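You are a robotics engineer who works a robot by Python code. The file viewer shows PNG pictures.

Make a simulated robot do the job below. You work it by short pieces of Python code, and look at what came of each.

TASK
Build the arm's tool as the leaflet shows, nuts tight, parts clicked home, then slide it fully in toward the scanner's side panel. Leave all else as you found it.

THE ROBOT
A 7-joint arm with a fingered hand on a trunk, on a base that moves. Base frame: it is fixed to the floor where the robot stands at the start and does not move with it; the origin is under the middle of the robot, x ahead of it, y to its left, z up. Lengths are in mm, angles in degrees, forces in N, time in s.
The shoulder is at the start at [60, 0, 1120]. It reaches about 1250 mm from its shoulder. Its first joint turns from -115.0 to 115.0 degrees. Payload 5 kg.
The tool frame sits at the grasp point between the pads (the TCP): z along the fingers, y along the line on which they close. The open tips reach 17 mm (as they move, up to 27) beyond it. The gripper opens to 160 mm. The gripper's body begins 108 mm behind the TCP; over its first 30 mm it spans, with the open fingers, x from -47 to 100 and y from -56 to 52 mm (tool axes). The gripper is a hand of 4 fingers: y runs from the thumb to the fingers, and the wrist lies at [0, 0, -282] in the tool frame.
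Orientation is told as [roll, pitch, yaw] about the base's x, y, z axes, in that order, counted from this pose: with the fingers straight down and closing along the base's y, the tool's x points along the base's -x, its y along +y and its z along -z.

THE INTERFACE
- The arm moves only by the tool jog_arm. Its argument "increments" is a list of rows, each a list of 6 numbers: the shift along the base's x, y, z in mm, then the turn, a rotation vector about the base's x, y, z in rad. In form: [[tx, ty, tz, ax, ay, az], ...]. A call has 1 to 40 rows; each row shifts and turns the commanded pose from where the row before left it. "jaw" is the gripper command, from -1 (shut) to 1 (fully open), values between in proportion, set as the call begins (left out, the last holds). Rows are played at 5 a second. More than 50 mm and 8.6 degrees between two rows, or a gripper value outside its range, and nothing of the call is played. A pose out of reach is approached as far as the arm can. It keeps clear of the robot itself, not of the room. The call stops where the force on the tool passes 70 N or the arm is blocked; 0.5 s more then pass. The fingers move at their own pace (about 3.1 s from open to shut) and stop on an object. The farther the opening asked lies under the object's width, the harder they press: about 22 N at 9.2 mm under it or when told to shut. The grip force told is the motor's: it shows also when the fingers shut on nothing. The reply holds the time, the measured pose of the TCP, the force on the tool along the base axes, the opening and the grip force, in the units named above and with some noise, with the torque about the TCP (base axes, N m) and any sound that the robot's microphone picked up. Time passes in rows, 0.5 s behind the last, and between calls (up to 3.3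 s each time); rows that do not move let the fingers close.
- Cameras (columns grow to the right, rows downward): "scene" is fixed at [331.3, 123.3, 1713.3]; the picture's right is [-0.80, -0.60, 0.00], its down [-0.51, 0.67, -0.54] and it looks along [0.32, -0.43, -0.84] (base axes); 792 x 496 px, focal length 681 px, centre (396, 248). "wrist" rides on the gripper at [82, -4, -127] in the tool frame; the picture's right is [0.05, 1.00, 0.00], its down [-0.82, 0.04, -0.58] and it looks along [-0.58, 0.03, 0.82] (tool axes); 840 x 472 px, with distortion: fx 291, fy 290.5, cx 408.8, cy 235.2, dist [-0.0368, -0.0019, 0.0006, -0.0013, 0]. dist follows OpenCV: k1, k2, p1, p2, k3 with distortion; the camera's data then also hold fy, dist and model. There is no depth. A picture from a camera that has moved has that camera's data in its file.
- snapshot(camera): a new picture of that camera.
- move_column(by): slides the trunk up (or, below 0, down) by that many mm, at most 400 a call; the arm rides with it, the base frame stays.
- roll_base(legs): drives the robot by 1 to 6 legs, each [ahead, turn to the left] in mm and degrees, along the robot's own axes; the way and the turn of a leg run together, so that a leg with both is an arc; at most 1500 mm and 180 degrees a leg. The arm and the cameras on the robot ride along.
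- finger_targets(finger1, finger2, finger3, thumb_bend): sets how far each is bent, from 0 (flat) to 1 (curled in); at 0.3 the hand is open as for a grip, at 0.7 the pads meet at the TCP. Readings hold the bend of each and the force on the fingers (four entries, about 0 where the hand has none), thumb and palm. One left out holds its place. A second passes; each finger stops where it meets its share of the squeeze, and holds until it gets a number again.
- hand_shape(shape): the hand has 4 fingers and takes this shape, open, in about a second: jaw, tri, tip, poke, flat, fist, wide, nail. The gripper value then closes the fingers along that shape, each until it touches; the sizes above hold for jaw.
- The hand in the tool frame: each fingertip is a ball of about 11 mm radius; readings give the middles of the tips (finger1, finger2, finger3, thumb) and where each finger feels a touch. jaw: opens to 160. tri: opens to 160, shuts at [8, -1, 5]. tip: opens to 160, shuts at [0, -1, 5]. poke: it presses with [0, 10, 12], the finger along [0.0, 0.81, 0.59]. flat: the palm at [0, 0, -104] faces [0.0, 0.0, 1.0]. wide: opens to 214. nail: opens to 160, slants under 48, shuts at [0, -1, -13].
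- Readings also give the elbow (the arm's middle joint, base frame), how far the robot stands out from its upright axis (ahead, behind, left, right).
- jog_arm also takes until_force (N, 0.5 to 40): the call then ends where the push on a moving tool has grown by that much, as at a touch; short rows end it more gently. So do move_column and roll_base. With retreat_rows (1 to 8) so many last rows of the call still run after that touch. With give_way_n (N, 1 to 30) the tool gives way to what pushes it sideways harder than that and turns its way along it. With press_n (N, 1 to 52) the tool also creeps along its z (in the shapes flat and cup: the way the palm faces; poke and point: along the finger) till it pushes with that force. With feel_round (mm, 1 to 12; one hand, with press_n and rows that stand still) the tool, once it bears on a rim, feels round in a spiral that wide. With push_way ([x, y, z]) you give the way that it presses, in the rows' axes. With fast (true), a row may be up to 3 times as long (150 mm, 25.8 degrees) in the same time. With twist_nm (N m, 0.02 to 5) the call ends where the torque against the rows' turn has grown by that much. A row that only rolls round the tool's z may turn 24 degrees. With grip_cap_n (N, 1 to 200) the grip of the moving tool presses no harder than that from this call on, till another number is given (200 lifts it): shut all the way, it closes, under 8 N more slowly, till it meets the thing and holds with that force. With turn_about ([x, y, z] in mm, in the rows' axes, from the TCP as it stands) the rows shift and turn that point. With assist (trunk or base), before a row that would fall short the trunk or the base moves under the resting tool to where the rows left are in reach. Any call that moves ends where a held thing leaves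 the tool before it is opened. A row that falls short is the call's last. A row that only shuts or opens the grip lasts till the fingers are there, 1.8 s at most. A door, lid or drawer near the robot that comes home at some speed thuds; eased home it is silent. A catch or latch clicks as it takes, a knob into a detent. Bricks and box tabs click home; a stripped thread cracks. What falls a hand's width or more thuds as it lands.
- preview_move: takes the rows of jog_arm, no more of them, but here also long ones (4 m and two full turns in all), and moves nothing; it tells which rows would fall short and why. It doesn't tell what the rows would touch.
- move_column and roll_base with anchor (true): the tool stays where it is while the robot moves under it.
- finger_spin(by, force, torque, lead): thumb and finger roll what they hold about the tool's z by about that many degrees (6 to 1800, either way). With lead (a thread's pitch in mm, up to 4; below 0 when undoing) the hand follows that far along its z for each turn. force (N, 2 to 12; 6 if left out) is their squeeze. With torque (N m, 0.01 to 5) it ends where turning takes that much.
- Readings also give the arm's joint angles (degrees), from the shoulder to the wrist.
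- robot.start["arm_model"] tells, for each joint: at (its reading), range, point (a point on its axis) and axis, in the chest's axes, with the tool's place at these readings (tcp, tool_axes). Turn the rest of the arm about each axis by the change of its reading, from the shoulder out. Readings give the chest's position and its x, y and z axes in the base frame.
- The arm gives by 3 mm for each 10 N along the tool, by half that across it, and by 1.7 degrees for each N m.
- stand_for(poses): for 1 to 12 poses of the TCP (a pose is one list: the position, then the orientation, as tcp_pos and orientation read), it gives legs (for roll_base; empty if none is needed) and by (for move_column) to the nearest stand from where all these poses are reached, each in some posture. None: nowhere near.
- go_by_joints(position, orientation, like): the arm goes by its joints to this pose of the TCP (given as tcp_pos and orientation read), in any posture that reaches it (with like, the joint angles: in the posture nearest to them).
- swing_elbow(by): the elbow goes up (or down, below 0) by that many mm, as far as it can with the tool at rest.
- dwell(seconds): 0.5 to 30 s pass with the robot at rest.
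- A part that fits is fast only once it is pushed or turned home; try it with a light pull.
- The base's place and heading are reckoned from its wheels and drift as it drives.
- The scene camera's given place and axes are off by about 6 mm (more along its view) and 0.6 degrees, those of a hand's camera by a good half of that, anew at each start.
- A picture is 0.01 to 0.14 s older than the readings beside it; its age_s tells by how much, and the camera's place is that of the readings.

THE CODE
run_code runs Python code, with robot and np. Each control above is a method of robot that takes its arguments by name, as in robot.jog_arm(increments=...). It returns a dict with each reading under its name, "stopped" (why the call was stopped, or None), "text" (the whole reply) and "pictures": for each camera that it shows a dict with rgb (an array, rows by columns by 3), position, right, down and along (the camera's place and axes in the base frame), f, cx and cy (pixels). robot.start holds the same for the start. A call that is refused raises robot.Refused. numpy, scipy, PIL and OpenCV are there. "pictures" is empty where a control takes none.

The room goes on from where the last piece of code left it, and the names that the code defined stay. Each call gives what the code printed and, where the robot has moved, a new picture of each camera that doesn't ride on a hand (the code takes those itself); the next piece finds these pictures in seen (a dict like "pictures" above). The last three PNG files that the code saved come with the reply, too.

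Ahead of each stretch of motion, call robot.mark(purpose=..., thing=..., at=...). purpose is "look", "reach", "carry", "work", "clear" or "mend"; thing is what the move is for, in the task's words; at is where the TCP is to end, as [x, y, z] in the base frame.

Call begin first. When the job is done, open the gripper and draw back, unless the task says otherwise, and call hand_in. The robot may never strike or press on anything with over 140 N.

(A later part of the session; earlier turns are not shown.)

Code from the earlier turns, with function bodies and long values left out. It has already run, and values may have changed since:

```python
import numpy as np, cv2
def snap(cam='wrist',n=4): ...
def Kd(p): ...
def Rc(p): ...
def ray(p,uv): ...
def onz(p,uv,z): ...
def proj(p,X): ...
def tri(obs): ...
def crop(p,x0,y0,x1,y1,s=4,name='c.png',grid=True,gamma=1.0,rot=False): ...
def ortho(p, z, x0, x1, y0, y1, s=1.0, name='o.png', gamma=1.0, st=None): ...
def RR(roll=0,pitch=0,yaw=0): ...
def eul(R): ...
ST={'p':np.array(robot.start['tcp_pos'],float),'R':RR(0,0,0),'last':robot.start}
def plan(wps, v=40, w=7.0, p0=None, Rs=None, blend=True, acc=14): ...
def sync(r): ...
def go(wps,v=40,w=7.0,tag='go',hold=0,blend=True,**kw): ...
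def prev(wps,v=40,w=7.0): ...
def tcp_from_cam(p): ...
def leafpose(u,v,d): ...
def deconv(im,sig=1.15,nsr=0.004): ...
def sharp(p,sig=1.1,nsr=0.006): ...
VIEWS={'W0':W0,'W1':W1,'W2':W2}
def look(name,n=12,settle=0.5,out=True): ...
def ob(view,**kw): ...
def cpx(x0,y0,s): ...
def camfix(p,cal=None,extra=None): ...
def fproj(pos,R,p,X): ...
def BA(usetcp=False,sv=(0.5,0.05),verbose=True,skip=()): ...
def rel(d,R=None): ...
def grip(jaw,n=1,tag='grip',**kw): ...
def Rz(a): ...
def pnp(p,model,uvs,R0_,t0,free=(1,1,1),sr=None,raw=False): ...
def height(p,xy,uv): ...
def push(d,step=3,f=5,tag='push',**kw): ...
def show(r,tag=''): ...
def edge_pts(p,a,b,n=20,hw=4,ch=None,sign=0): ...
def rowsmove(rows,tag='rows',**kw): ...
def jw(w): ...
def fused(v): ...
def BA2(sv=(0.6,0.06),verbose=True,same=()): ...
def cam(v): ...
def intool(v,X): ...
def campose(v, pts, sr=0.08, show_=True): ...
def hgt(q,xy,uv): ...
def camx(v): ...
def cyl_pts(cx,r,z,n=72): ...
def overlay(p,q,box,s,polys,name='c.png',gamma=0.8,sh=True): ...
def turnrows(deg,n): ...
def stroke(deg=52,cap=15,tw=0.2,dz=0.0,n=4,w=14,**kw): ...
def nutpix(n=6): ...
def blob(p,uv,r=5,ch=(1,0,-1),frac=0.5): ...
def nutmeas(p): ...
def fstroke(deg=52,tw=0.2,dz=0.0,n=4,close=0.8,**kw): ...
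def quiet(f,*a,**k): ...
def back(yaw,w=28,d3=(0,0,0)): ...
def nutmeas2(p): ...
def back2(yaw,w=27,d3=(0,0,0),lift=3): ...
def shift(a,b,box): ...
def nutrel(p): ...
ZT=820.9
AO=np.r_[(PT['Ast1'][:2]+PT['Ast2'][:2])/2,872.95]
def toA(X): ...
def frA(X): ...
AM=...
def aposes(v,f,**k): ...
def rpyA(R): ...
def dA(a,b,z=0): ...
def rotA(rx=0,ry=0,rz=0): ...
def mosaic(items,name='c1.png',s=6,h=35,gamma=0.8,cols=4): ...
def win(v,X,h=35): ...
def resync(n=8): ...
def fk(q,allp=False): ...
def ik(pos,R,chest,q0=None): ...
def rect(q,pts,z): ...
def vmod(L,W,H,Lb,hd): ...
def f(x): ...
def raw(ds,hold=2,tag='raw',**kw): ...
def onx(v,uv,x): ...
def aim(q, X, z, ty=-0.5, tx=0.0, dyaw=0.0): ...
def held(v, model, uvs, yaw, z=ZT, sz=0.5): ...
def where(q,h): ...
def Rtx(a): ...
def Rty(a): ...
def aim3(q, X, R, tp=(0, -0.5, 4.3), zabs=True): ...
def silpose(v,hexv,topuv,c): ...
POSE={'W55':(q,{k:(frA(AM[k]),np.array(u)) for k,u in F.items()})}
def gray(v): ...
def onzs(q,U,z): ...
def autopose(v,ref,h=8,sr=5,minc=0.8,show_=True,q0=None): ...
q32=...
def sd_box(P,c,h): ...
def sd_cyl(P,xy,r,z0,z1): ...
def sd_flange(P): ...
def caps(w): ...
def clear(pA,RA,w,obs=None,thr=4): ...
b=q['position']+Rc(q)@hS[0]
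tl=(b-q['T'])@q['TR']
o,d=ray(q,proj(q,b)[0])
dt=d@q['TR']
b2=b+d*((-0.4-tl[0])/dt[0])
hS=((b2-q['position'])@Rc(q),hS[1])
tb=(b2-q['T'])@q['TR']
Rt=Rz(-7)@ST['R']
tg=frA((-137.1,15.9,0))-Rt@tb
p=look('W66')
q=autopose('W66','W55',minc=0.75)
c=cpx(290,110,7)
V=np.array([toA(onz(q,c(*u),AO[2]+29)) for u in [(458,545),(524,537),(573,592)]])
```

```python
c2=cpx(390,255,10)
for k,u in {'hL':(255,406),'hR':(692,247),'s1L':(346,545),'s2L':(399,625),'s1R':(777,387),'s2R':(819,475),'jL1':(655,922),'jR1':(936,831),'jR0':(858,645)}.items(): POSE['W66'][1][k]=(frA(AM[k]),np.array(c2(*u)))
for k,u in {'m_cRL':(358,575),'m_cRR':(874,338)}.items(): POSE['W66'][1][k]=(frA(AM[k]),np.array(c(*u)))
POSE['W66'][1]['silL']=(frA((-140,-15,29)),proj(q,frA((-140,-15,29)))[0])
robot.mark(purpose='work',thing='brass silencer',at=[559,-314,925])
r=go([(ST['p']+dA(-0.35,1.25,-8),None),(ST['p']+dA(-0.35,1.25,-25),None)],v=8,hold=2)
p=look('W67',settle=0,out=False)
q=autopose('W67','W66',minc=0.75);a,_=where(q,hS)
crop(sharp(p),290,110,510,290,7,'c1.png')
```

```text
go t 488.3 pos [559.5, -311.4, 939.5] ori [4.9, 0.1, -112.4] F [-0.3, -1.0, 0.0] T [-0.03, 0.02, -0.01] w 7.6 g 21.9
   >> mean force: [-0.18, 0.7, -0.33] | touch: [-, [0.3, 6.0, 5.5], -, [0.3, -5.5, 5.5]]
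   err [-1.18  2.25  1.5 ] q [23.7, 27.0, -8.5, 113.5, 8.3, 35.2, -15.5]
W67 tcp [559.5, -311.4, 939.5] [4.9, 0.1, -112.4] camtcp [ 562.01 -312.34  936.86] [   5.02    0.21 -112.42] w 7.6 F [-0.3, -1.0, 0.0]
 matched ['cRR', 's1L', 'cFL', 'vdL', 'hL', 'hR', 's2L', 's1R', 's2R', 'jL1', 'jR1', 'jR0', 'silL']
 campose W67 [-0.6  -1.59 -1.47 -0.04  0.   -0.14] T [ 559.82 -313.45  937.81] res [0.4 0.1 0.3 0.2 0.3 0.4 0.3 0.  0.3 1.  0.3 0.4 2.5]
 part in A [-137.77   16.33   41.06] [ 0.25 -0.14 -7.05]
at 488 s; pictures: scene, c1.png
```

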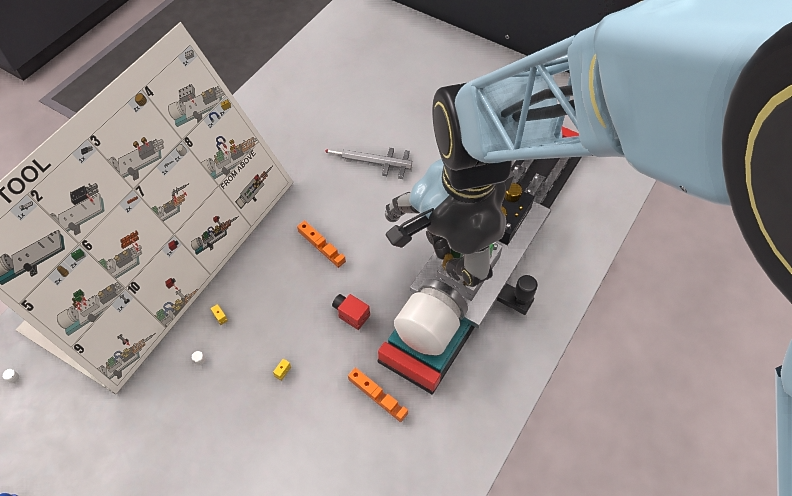

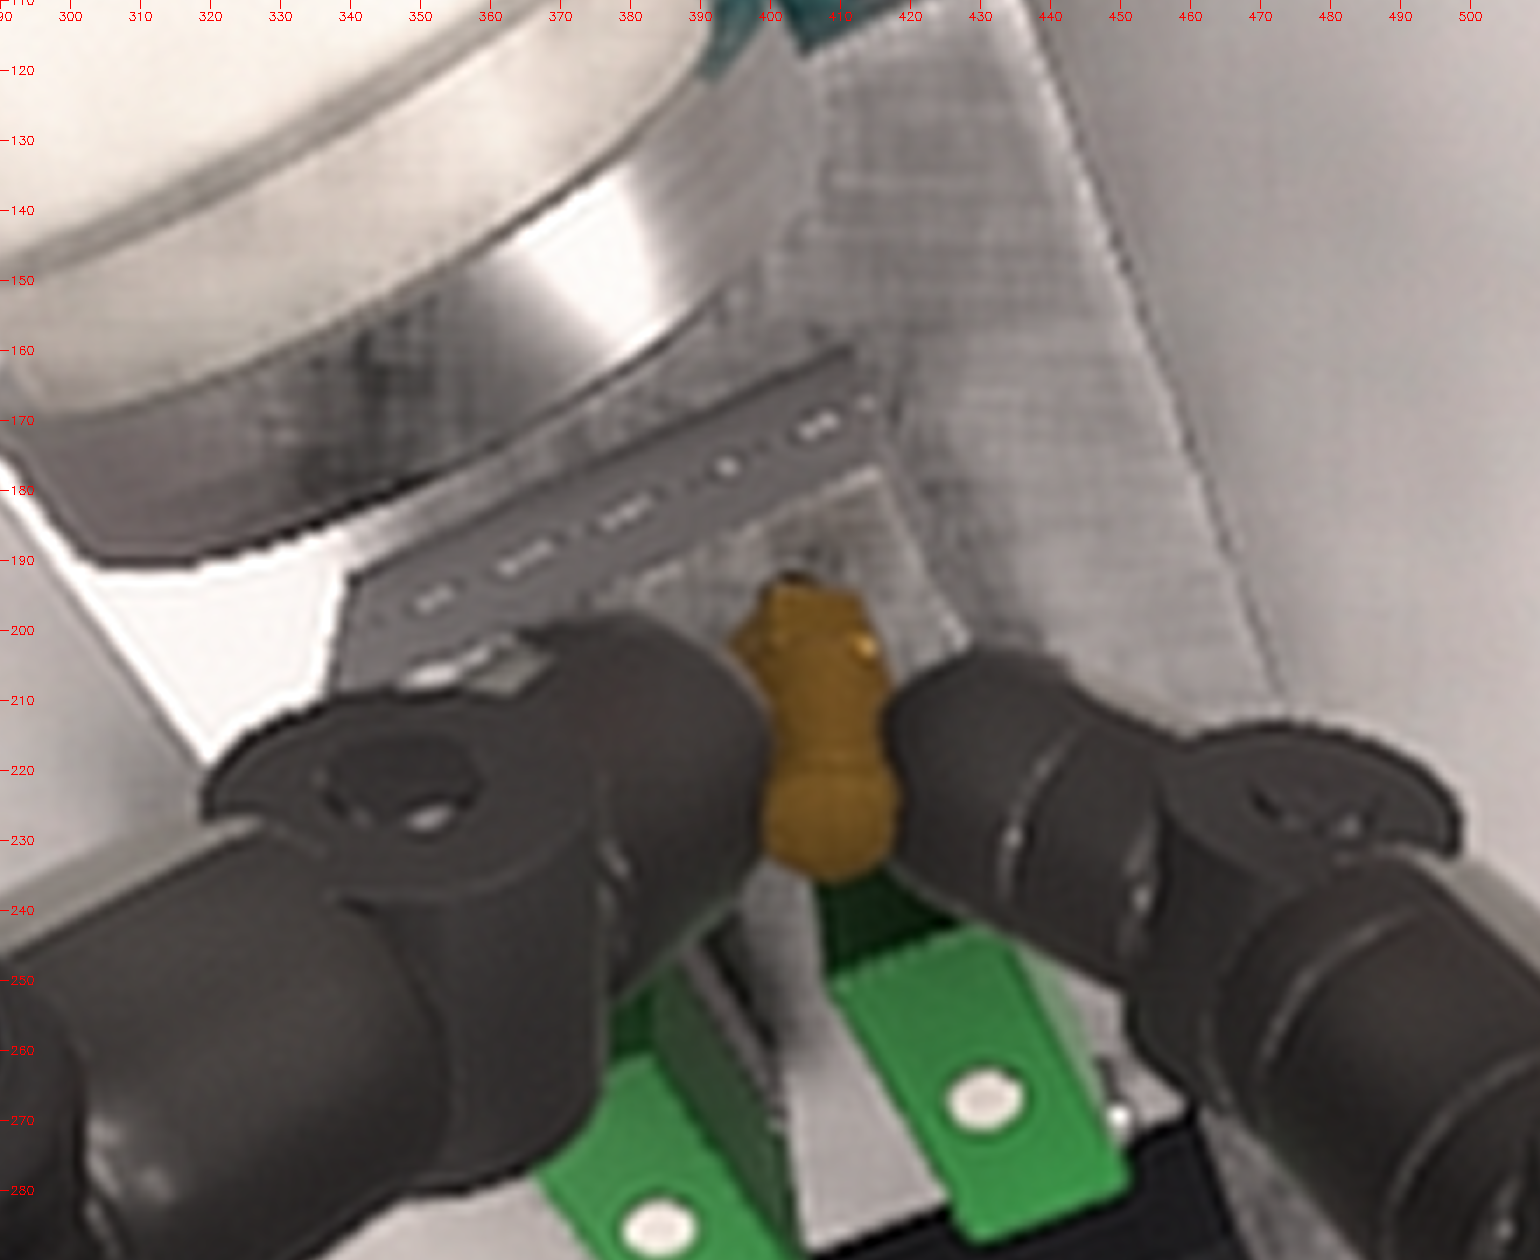

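```python
r=raw([dA(0.9,-0.85,-1.0),(0,0,-1.0)]+[(0,0,-1.5)]*3,hold=3)
p=look('W68',settle=0,out=False)
q=autopose('W68','W66',minc=0.75);a,_=where(q,hS)
crop(sharp(p),350,160,470,290,9,'c1.png')
```

```text
raw t 490.0 pos [559.0, -315.3, 931.7] ori [4.9, 0.1, -112.4] F [0.5, 1.6, 0.6] T [-0.01, 0.03, 0.05] w 7.6 g 22.6
   >> mean force: [0.24, 1.2, 0.8] | touch: [-, [0.3, 6.6, 6.7], -, [0.1, -6.6, 4.8]]
W68 tcp [559.0, -315.3, 931.7] [4.9, 0.1, -112.4] camtcp [ 559.37 -315.88  931.49] [   4.95    0.17 -112.33] w 7.6 F [0.5, 1.6, 0.6]
 matched ['cRR', 's1L', 'cFL', 'vdL', 'hL', 'hR', 's2L', 's1R', 's2R', 'jL1', 'jR1', 'jR0']
 campose W68 [-0.   -0.08 -0.54  0.01  0.   -0.13] T [ 558.96 -315.58  931.24] res [0.  0.2 0.2 0.3 0.2 0.4 0.1 0.3 0.2 0.8 0.4 0.6]
 part in A [-135.73   15.29   34.49] [ 0.2 -0.1 -7. ]
at 490 s; pictures: scene, c1.png
```

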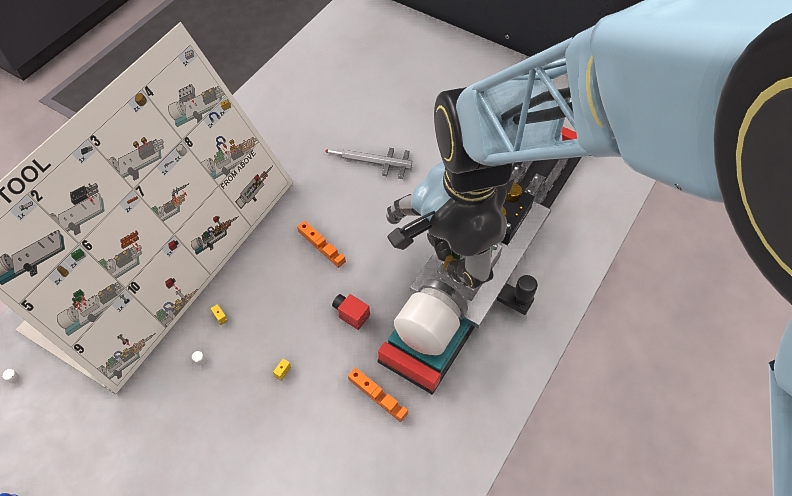

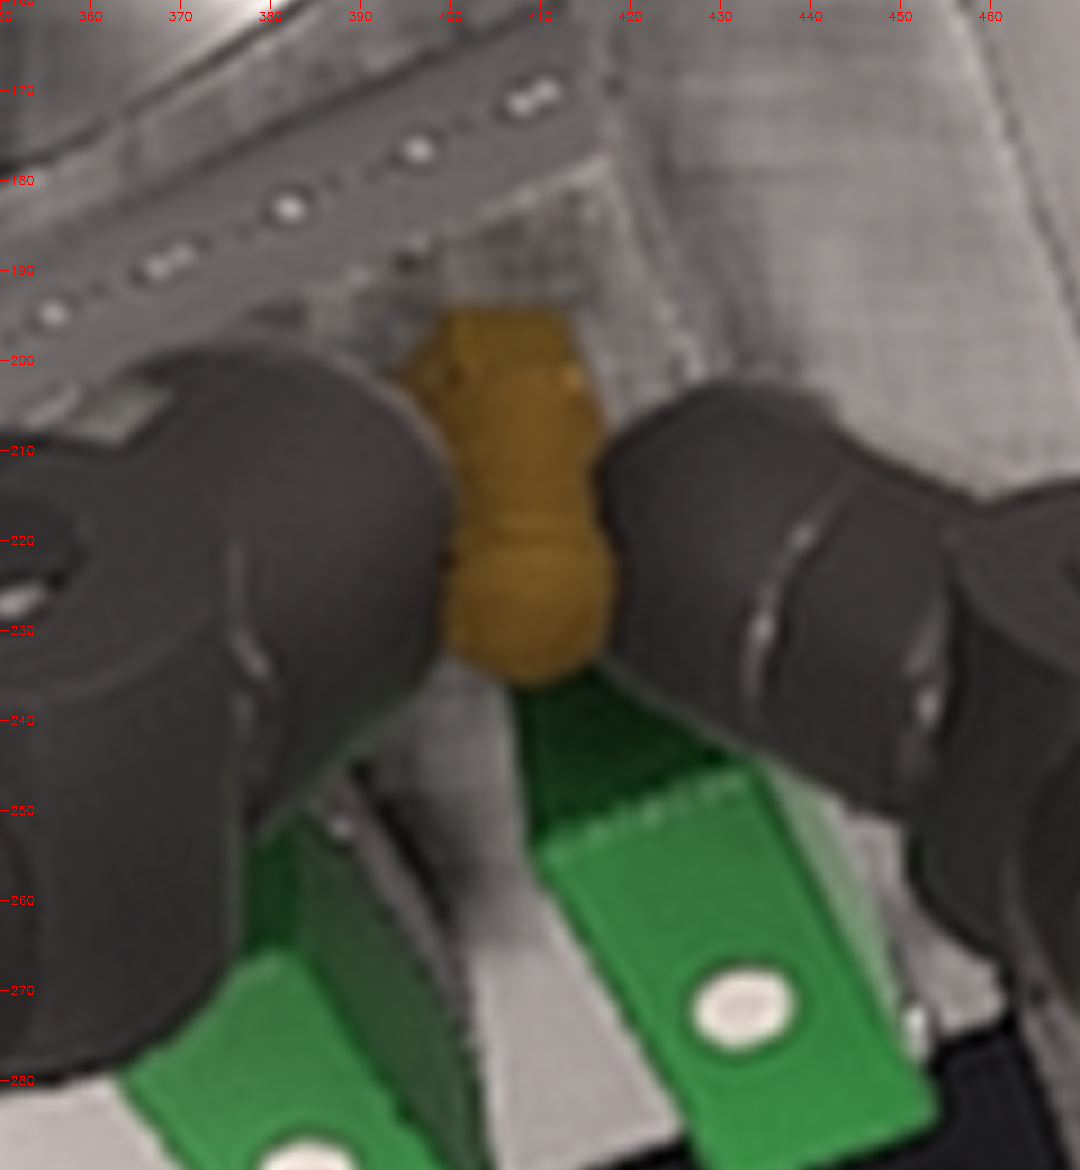

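```python
r=raw([dA(-0.5,0.1,-1.5)]+[(0,0,-1.5)]*4,hold=3)
p=look('W69',settle=0,out=False)
q=autopose('W69','W66',minc=0.75);a,_=where(q,hS)
crop(sharp(p),350,160,470,290,9,'c1.png')
```

```text
raw t 491.7 pos [559.3, -314.6, 926.2] ori [4.8, 0.0, -112.6] F [0.4, 2.9, 7.2] T [0.0, 0.18, -0.07] w 6.7 g 21.4
   >> mean force: [-0.01, 2.36, 6.57] | touch: [-, [0.2, 5.9, 5.7], -, [-1.6, -9.2, 4.0]]
W69 tcp [559.3, -314.6, 926.2] [4.8, 0.0, -112.6] camtcp [ 561.12 -314.02  925.73] [   4.83    0.12 -112.51] w 6.7 F [0.4, 2.9, 7.2]
 matched ['cRR', 's1L', 'cFL', 'vdL', 'hL', 'hR', 's2L', 's1R', 's2R', 'jL1', 'jR0']
 campose W69 [-0.58 -0.25 -0.14 -0.01  0.01 -0.09] T [ 559.39 -314.59  926.13] res [0.1 0.2 0.3 0.5 0.3 0.4 0.2 0.3 0.3 0.9 0.8]
 part in A [-136.67   15.74   29.38] [ 0.07 -0.15 -7.14]
at 492 s; pictures: scene, c1.png
```

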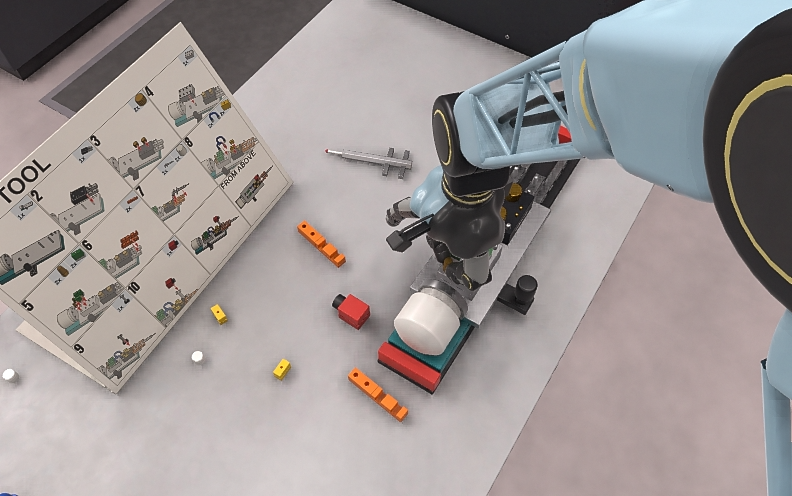

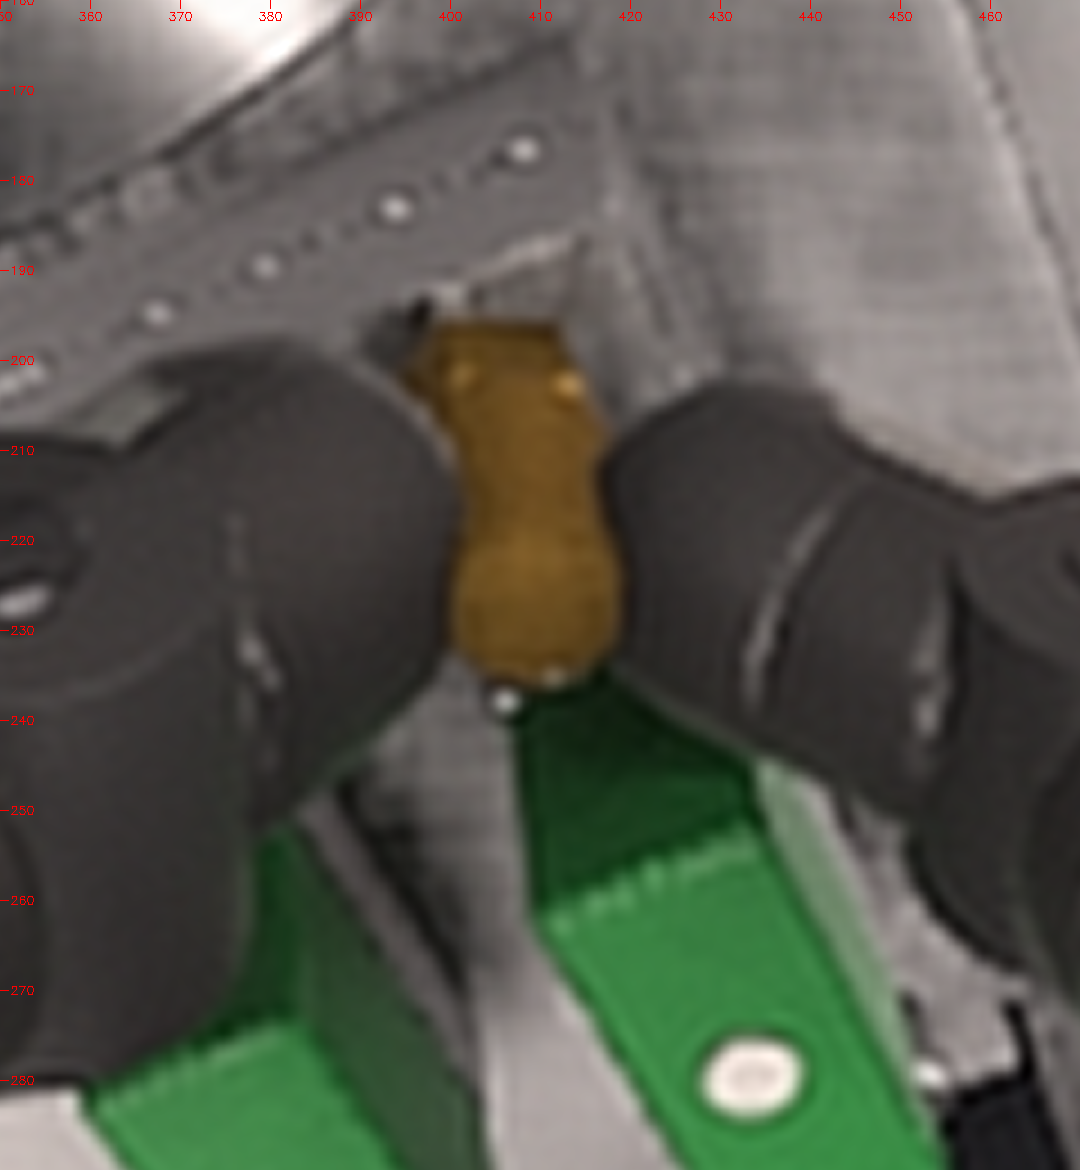

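```python
yd=ST['R'][:,1]*[1,1,0];yd/=np.linalg.norm(yd)
robot.mark(purpose='clear',thing='brass silencer',at=[559.4,-314.6,950])
r=raw([(0,0,2.3)]*2,hold=0,tag='unload')
r=raw([yd*1.2+[0,0,0.5],(0,0,0)],hold=1,jaw=jw(16),tag='open');print(r['fingertips'],r['finger forces'])
if r['gripper_width']>13:
    f2=np.array([0,18.8,6.0])
    tgt=frA((-137.1,15.9,54+12.5+5))-ST['R']@f2+(ST['p']-np.array([559.4,-314.6,0])-yd*1.2)*[1,1,0]
    print(ST['p'],tgt)
    robot.mark(purpose='work',thing='brass silencer',at=[tgt[0],tgt[1],tgt[2]-7])
    r=go([((ST['p'][0],ST['p'][1],tgt[2]+1),None),(tgt,None)],v=10,hold=2)
    p=look('W70',settle=0,out=False);print(r['fingertips'])
    q=autopose('W70','W66',minc=0.75);print(toA(q['T']+q['TR']@f2))
    crop(sharp(p),350,160,500,290,9,'c1.png')
```

```text
unload t 492.4 pos [560.0, -314.6, 929.8] ori [5.0, 0.1, -112.5] F [1.4, 2.4, -0.2] T [-0.01, 0.01, -0.05] w 6.7 g 22.2
   >> touch: [-, [0.7, 6.1, 6.5], -, [-0.7, -8.7, 4.8]]
open t 493.5 pos [560.3, -314.4, 930.1] ori [5.0, 0.1, -112.4] F [3.1, 1.3, 0.6] T [-0.02, -0.01, -0.04] w 15.8 g 0.0
   >> mean force: [1.64, 1.33, 0.38] | touch: [-, -, -, [-9.5, -24.5, -0.3]]
[[29.4, 94.5, 5.0], [-0.4, 17.2, 6.2], [-29.8, 93.5, 5.5], [-0.1, -17.9, 3.0]] [0.1, 0.1, 0.0, 0.0, 4.1, 0.0]
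[ 561.07 -314.56  929.1 ] [ 542.44 -306.79  948.79]
go t 495.3 pos [543.1, -306.4, 948.9] ori [5.0, 0.1, -112.4] F [0.7, 0.0, -0.8] T [0.01, 0.05, -0.04] w 17.2 g 0.1
   >> mean force: [0.27, -0.02, 0.28]
   err [0.66 0.39 0.11] q [23.8, 24.6, -8.8, 116.0, 8.0, 35.1, -15.8]
W70 tcp [543.1, -306.4, 948.9] [5.0, 0.1, -112.4] camtcp [ 542.5  -308.13  949.31] [   4.97    0.24 -112.44] w 17.2 F [0.7, 0.0, -0.8]
[[30.2, 124.6, -15.4], [0.3, 18.3, 5.9], [-30.4, 122.7, -13.6], [0.2, -20.8, 4.0]]
 matched ['cRL', 'cRR', 's1L', 'cFL', 'vdL', 'hL', 'hR', 's2L', 's1R', 's2R', 'jR0', 'silL']
 campose W70 [-0.93 -0.41 -1.03 -0.04 -0.03 -0.01] T [ 541.94 -307.67  948.09] res [0.3 0.5 0.2 0.2 0.9 0.2 0.6 0.2 0.2 0.2 0.4 0.7]
[-136.71   15.93   70.81]
at 495 s; pictures: scene, c1.png
```

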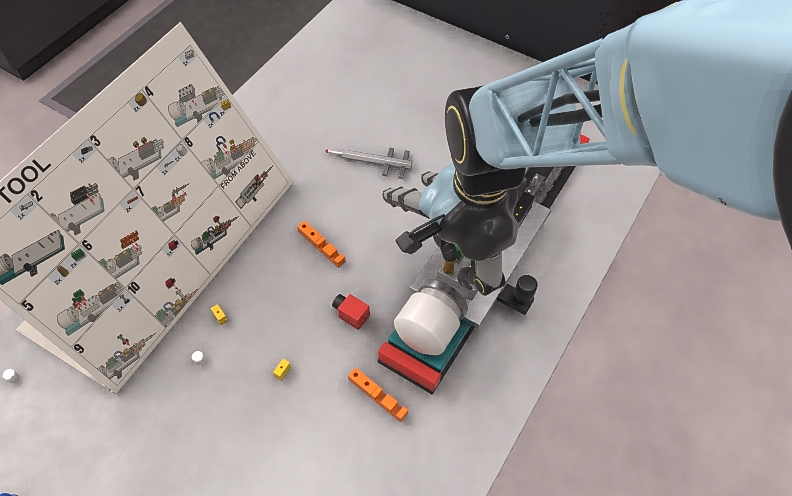

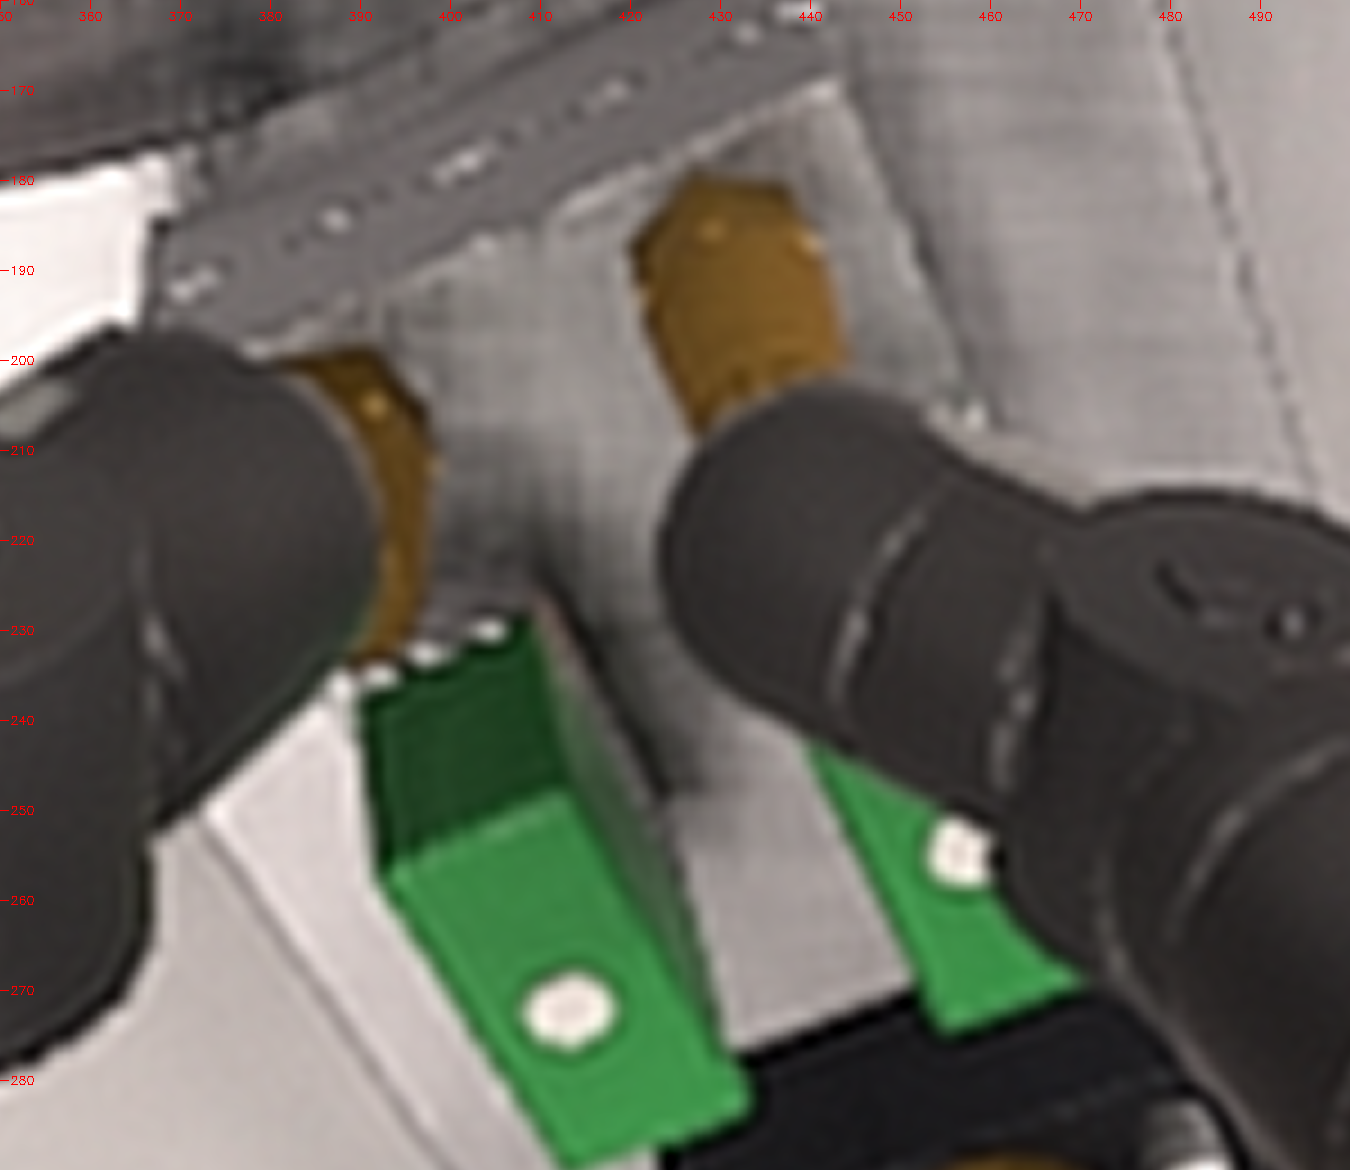

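```python
r=raw([(0,0,-2.2)]*5,hold=3,tag='press');print(r['finger forces'])
```

```text
press t 497.1 pos [543.2, -308.0, 944.0] ori [5.7, 0.1, -112.3] F [1.8, 1.4, 15.6] T [-0.09, -0.24, 0.02] w 17.2 g 0.2
   >> mean force: [2.04, 0.56, 14.96] | touch: [-, [-1.2, 15.5, 17.2], -, -] | heard: snap
[0.1, 15.4, 0.0, 0.0, 0.1, 0.0]
at 497 s; pictures: scene
```

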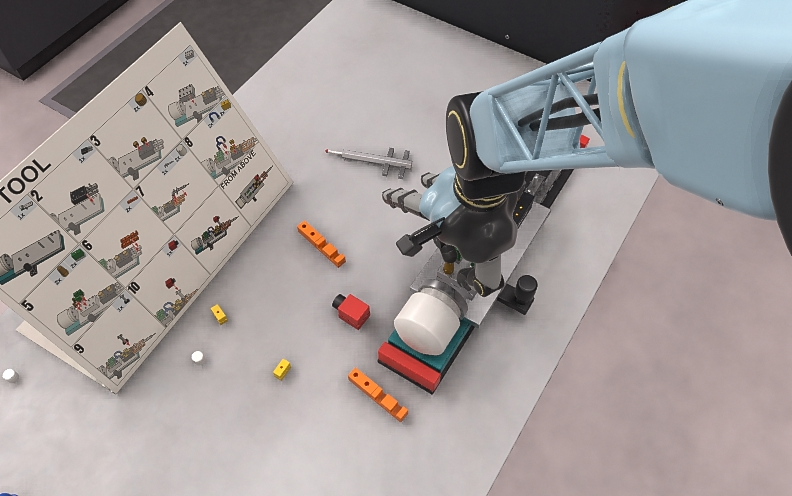

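```python
crop(sharp(VIEWS['W32']),655,75,805,165,11,'c1.png',gamma=1.2)
crop(sharp(VIEWS['W51']),150,65,215,185,11,'c2.png',gamma=1.2)
crop(sharp(VIEWS['W45']),375,345,480,385,14,'c3.png',gamma=1.2)
```

```text
at 497 s; pictures: c1.png, c2.png, c3.png
```

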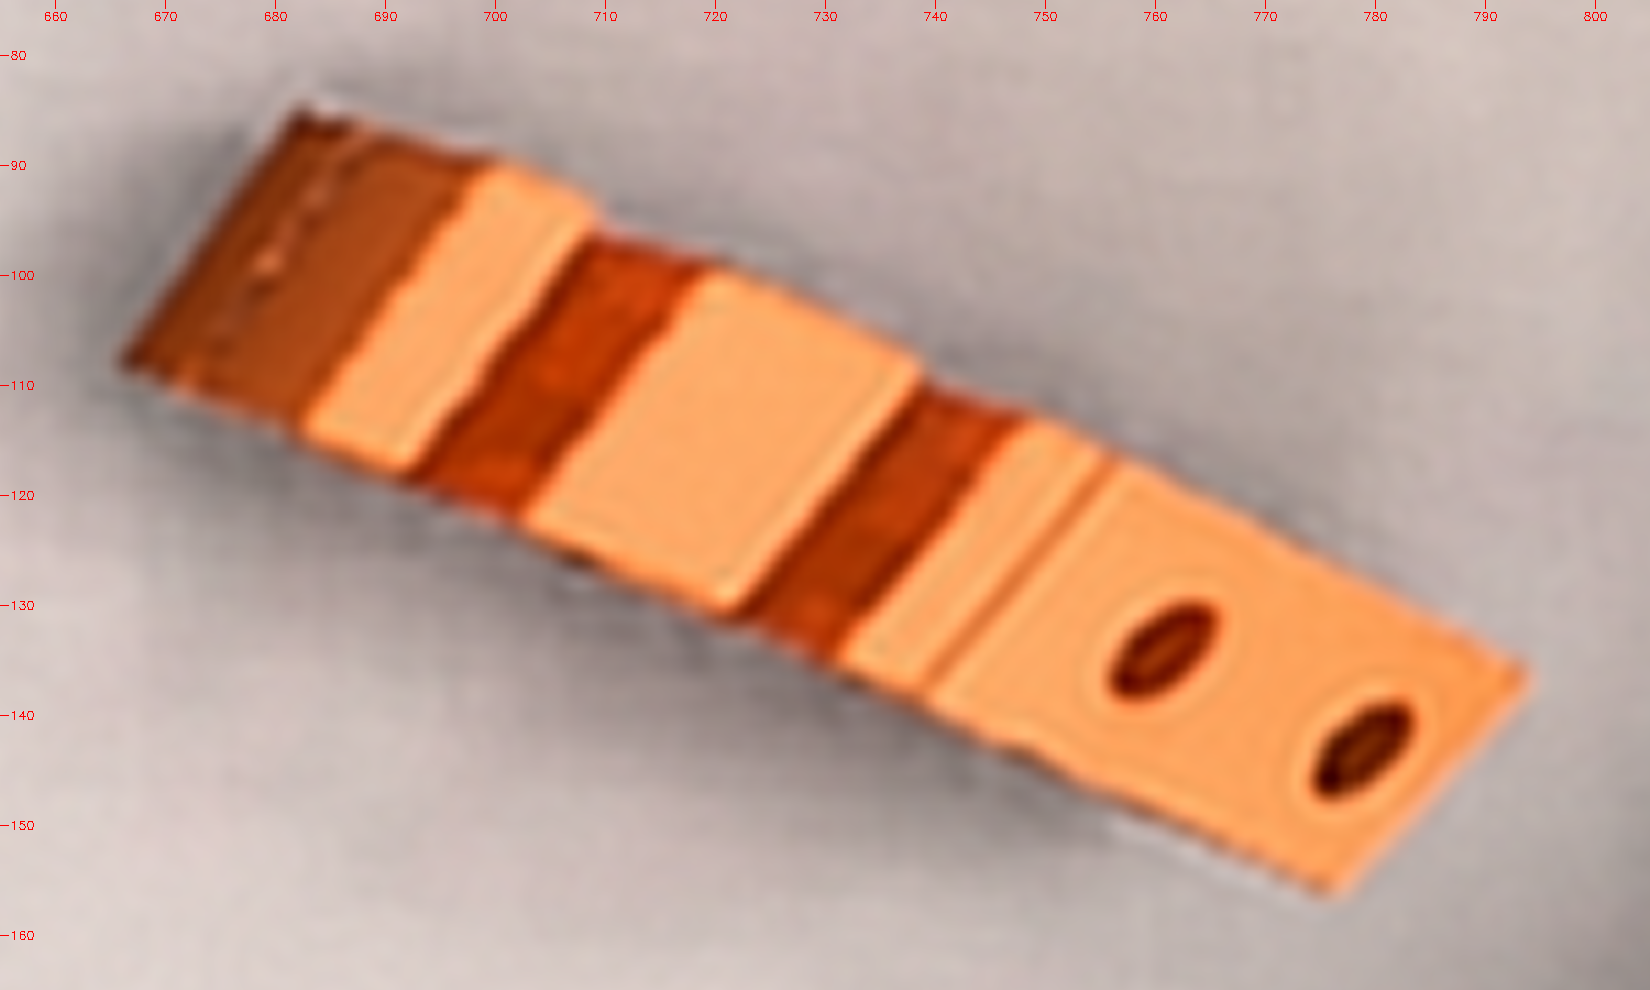

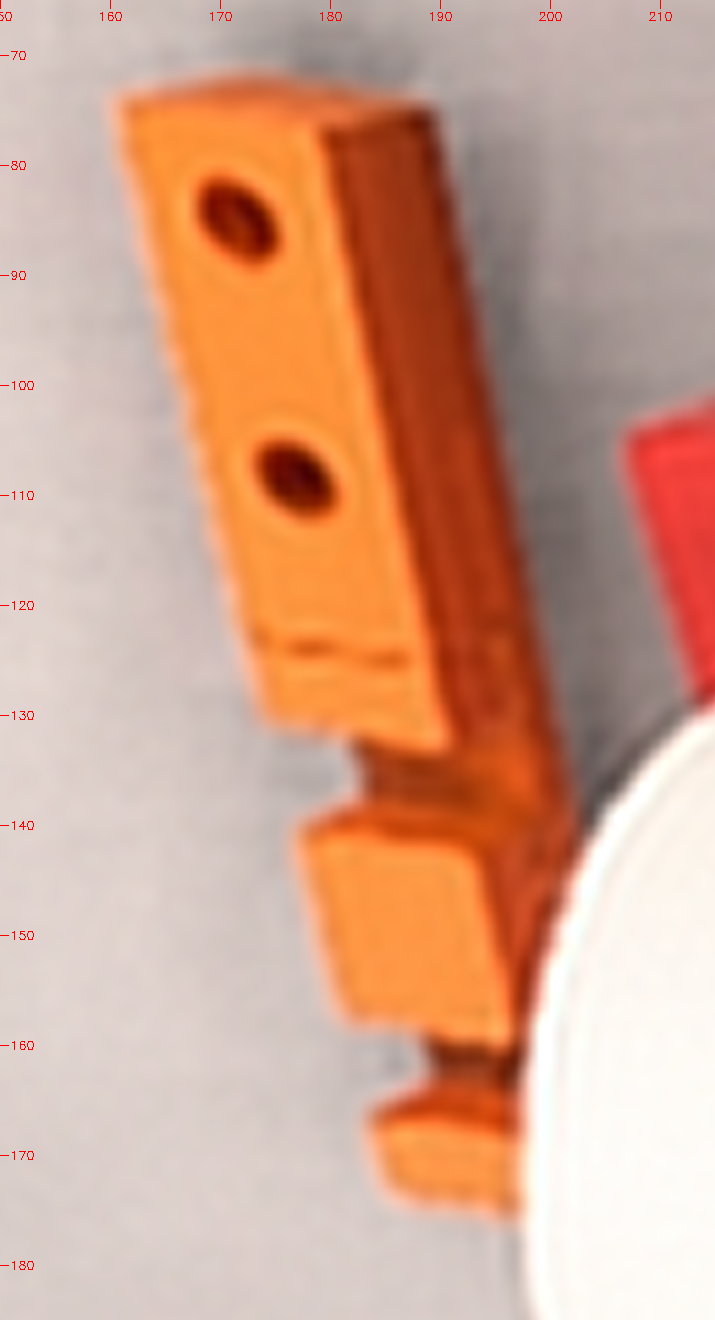

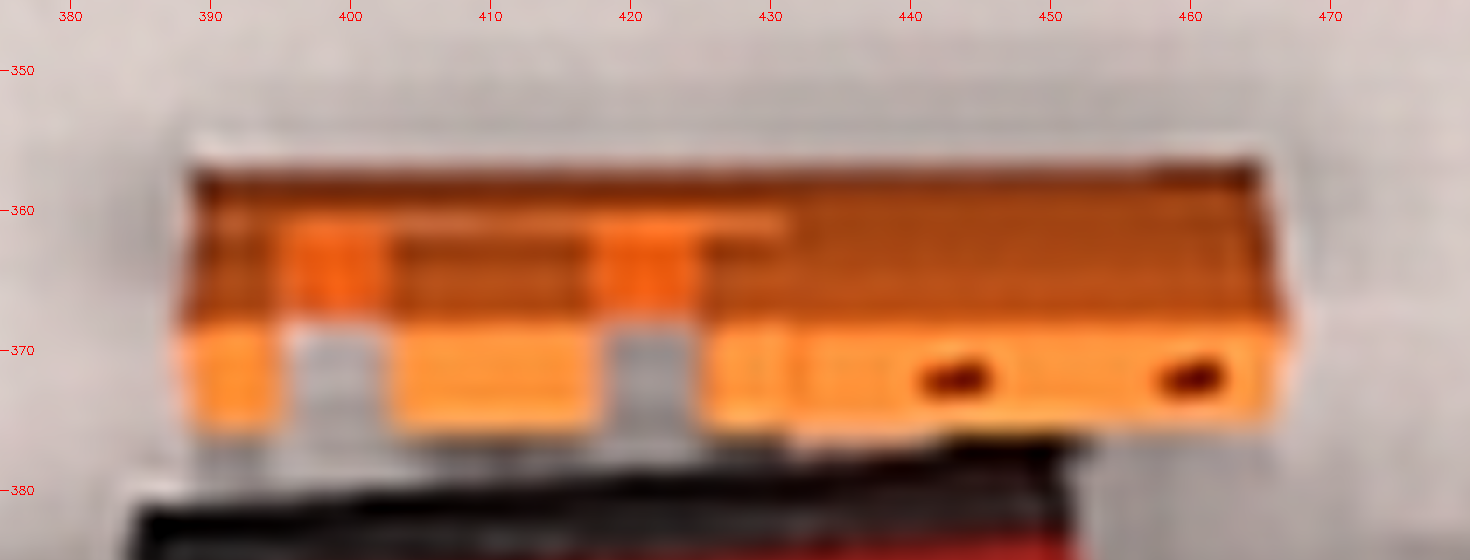

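```python
c=cpx(655,75,11);q=q32
b1,b2=onz(q,c(300,103),ZT),onz(q,c(115,362),ZT);print('front bottom',b1,b2,np.linalg.norm(b1-b2),hgt(q,b1,c(497,155)),hgt(q,b2,c(297,435)))
H=15.2
P={k:onz(q,c(*u),ZT+H) for k,u in {'h1':(1364,751),'h2':(1163,651),'rA':(1535,672),'rB':(1335,898),'fA':(497,155),'fB':(297,435),'n1':(408,472),'n2':(522,520),'n3':(735,612),'n4':(835,662),'seam':(922,695)}.items()}
ex=(P['fA']+P['fB']-P['rA']-P['rB']);ex/=np.linalg.norm(ex);ey=np.cross([0,0,1],ex);print('F2 head',np.degrees(np.arctan2(ex[1],ex[0])),P['h1'],P['h2'])
for k,v in P.items(): print(k,round((v-P['h1'])@ex,1),round((v-P['h1'])@ey,1))
c=cpx(150,65,11);q=cam('W51')
P1={k:onz(q,c(*u),ZT+H) for k,u in {'h1':(238,221),'h2':(296,479),'rA':(108,95),'rB':(318,122),'n4A':(265,722),'n4B':(452,752),'n3A':(295,828),'n2A':(345,1022),'n1A':(365,1115),'fA':(395,1200)}.items()}
ex=P1['fA']-P1['rA'];ex/=np.linalg.norm(ex);ey=np.cross([0,0,1],ex);print('F1 head',np.degrees(np.arctan2(ex[1],ex[0])),P1['h1'],P1['h2'], hgt(q,P1['rB'],c(438,105)))
for k,v in P1.items(): print(k,round((v-P1['h1'])@ex,1),round((v-P1['h1'])@ey,1))
mp=mosaic([(v,(800,-458,828)) for v in ['W1','W10','W23','W15','W6','W44','W24','S0']],'c1.png',h=100,s=2,cols=4)
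crop(sharp(VIEWS['S0'],0.7,0.02),315,135,425,190,14,'c2.png',gamma=1.2)
```

```text
front bottom [ 718.94 -261.64  820.9 ] [ 716.46 -277.22  820.9 ] 15.770184173111243 (np.float64(836.0634482228239), np.float64(0.047959655316160685)) (np.float64(836.58767904426), np.float64(0.34438959364677774))
F2 head 171.75774195960412 [ 803.08 -282.    836.1 ] [ 783.09 -279.07  836.1 ]
h1 0.0 0.0
h2 20.2 -0.0
rA -7.3 -8.1
rB -7.6 8.0
fA 86.2 -8.0
fB 85.9 8.0
n1 77.6 7.6
n2 68.5 7.5
n3 50.5 7.5
n4 41.4 7.8
seam 33.9 7.5
F1 head 177.68271514100152 [ 586.45 -139.19  836.1 ] [ 566.66 -138.09  836.1 ] (np.float64(821.3746559342401), np.float64(0.5778869657737574))
h1 0.0 0.0
h2 19.8 -0.3
rA -8.1 -8.1
rB -8.3 8.3
n4A 41.1 -8.3
n4B 41.3 7.6
n3A 50.4 -8.1
n2A 68.3 -8.3
n1A 77.4 -8.8
fA 85.8 -8.1
0 W1 (np.int64(278), np.int64(207), np.int64(478), np.int64(407))
1 W10 (np.int64(539), np.int64(71), np.int64(739), np.int64(271))
2 W23 (np.int64(540), np.int64(89), np.int64(740), np.int64(289))
3 W15 (np.int64(-12), np.int64(-7), np.int64(188), np.int64(193))
4 W6 (np.int64(543), np.int64(83), np.int64(743), np.int64(283))
5 W44 (np.int64(514), np.int64(153), np.int64(714), np.int64(353))
6 W24 (np.int64(583), np.int64(122), np.int64(783), np.int64(322))
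7 S0 (np.int64(275), np.int64(59), np.int64(475), np.int64(259))
at 497 s; pictures: c1.png, c2.png
```

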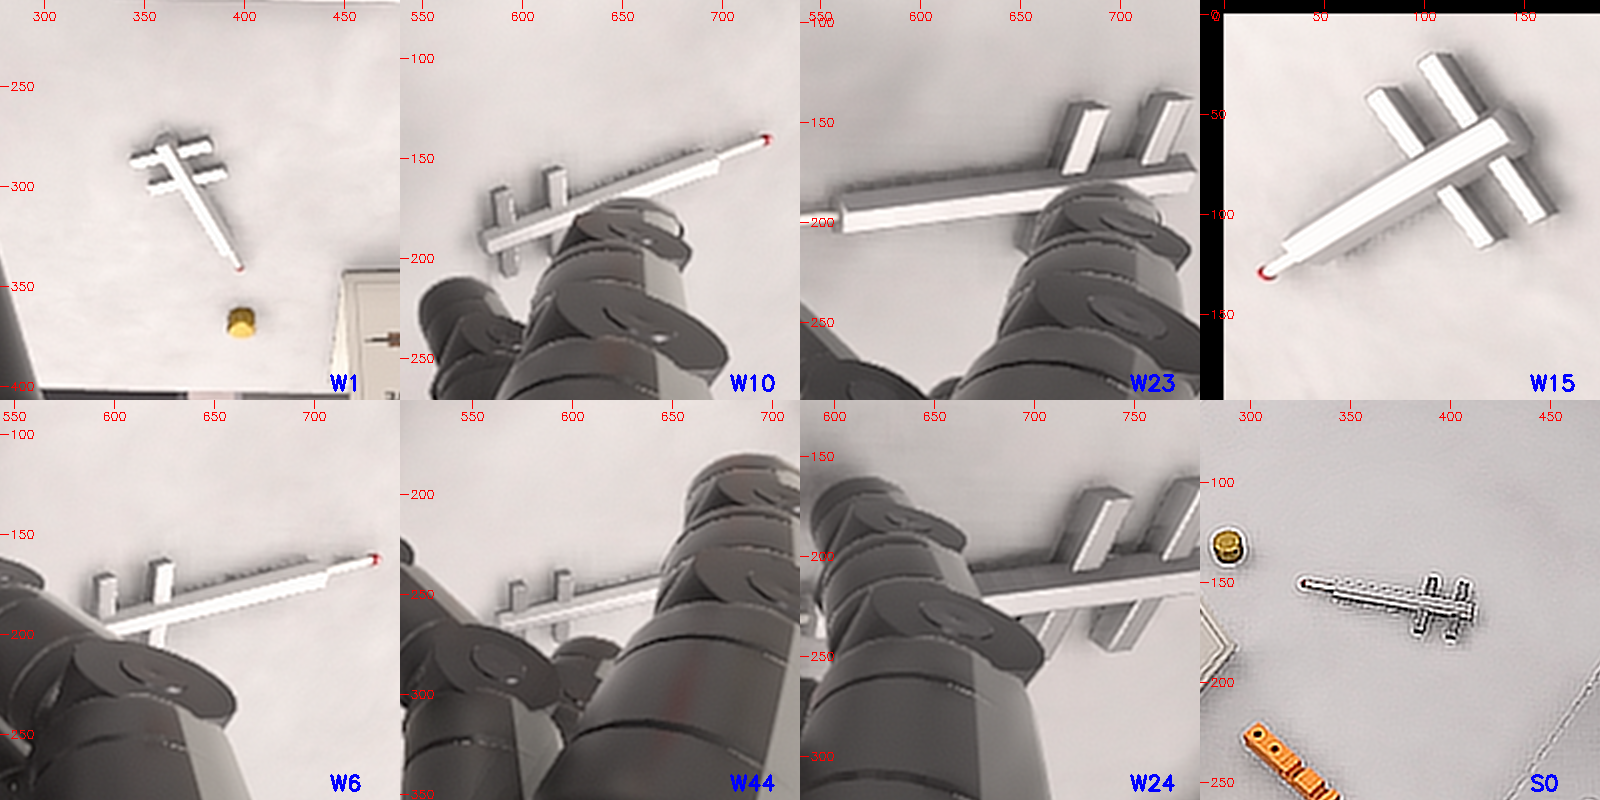

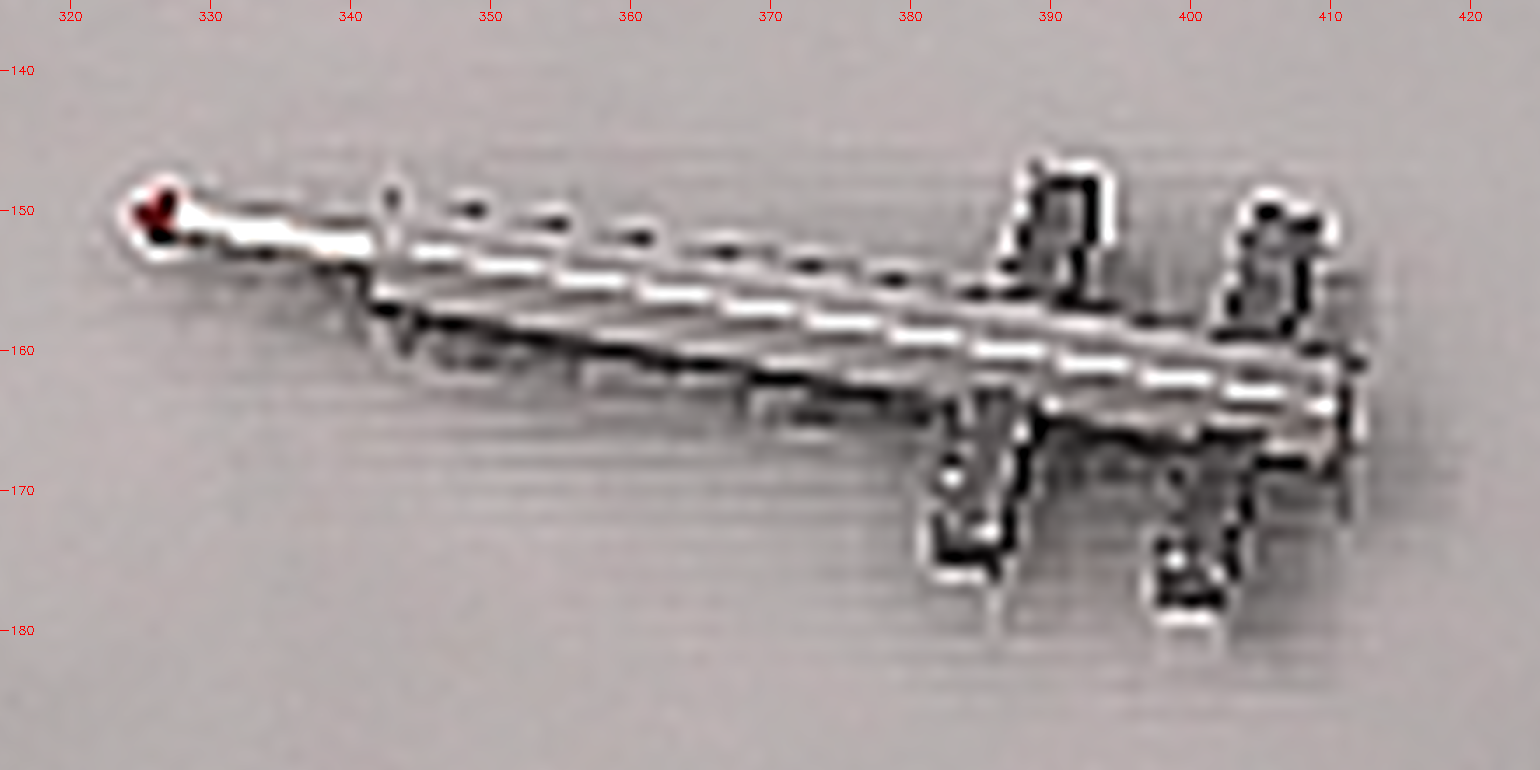

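```python
crop(sharp(VIEWS['W38']),340,205,520,430,7,'c1.png',gamma=1.3)
crop(sharp(VIEWS['W51']),150,65,340,240,8,'c2.png',gamma=1.5)
crop(sharp(VIEWS['W47']),120,65,330,255,7,'c3.png',gamma=1.5)
```

```text
at 497 s; pictures: c1.png, c2.png, c3.png
```

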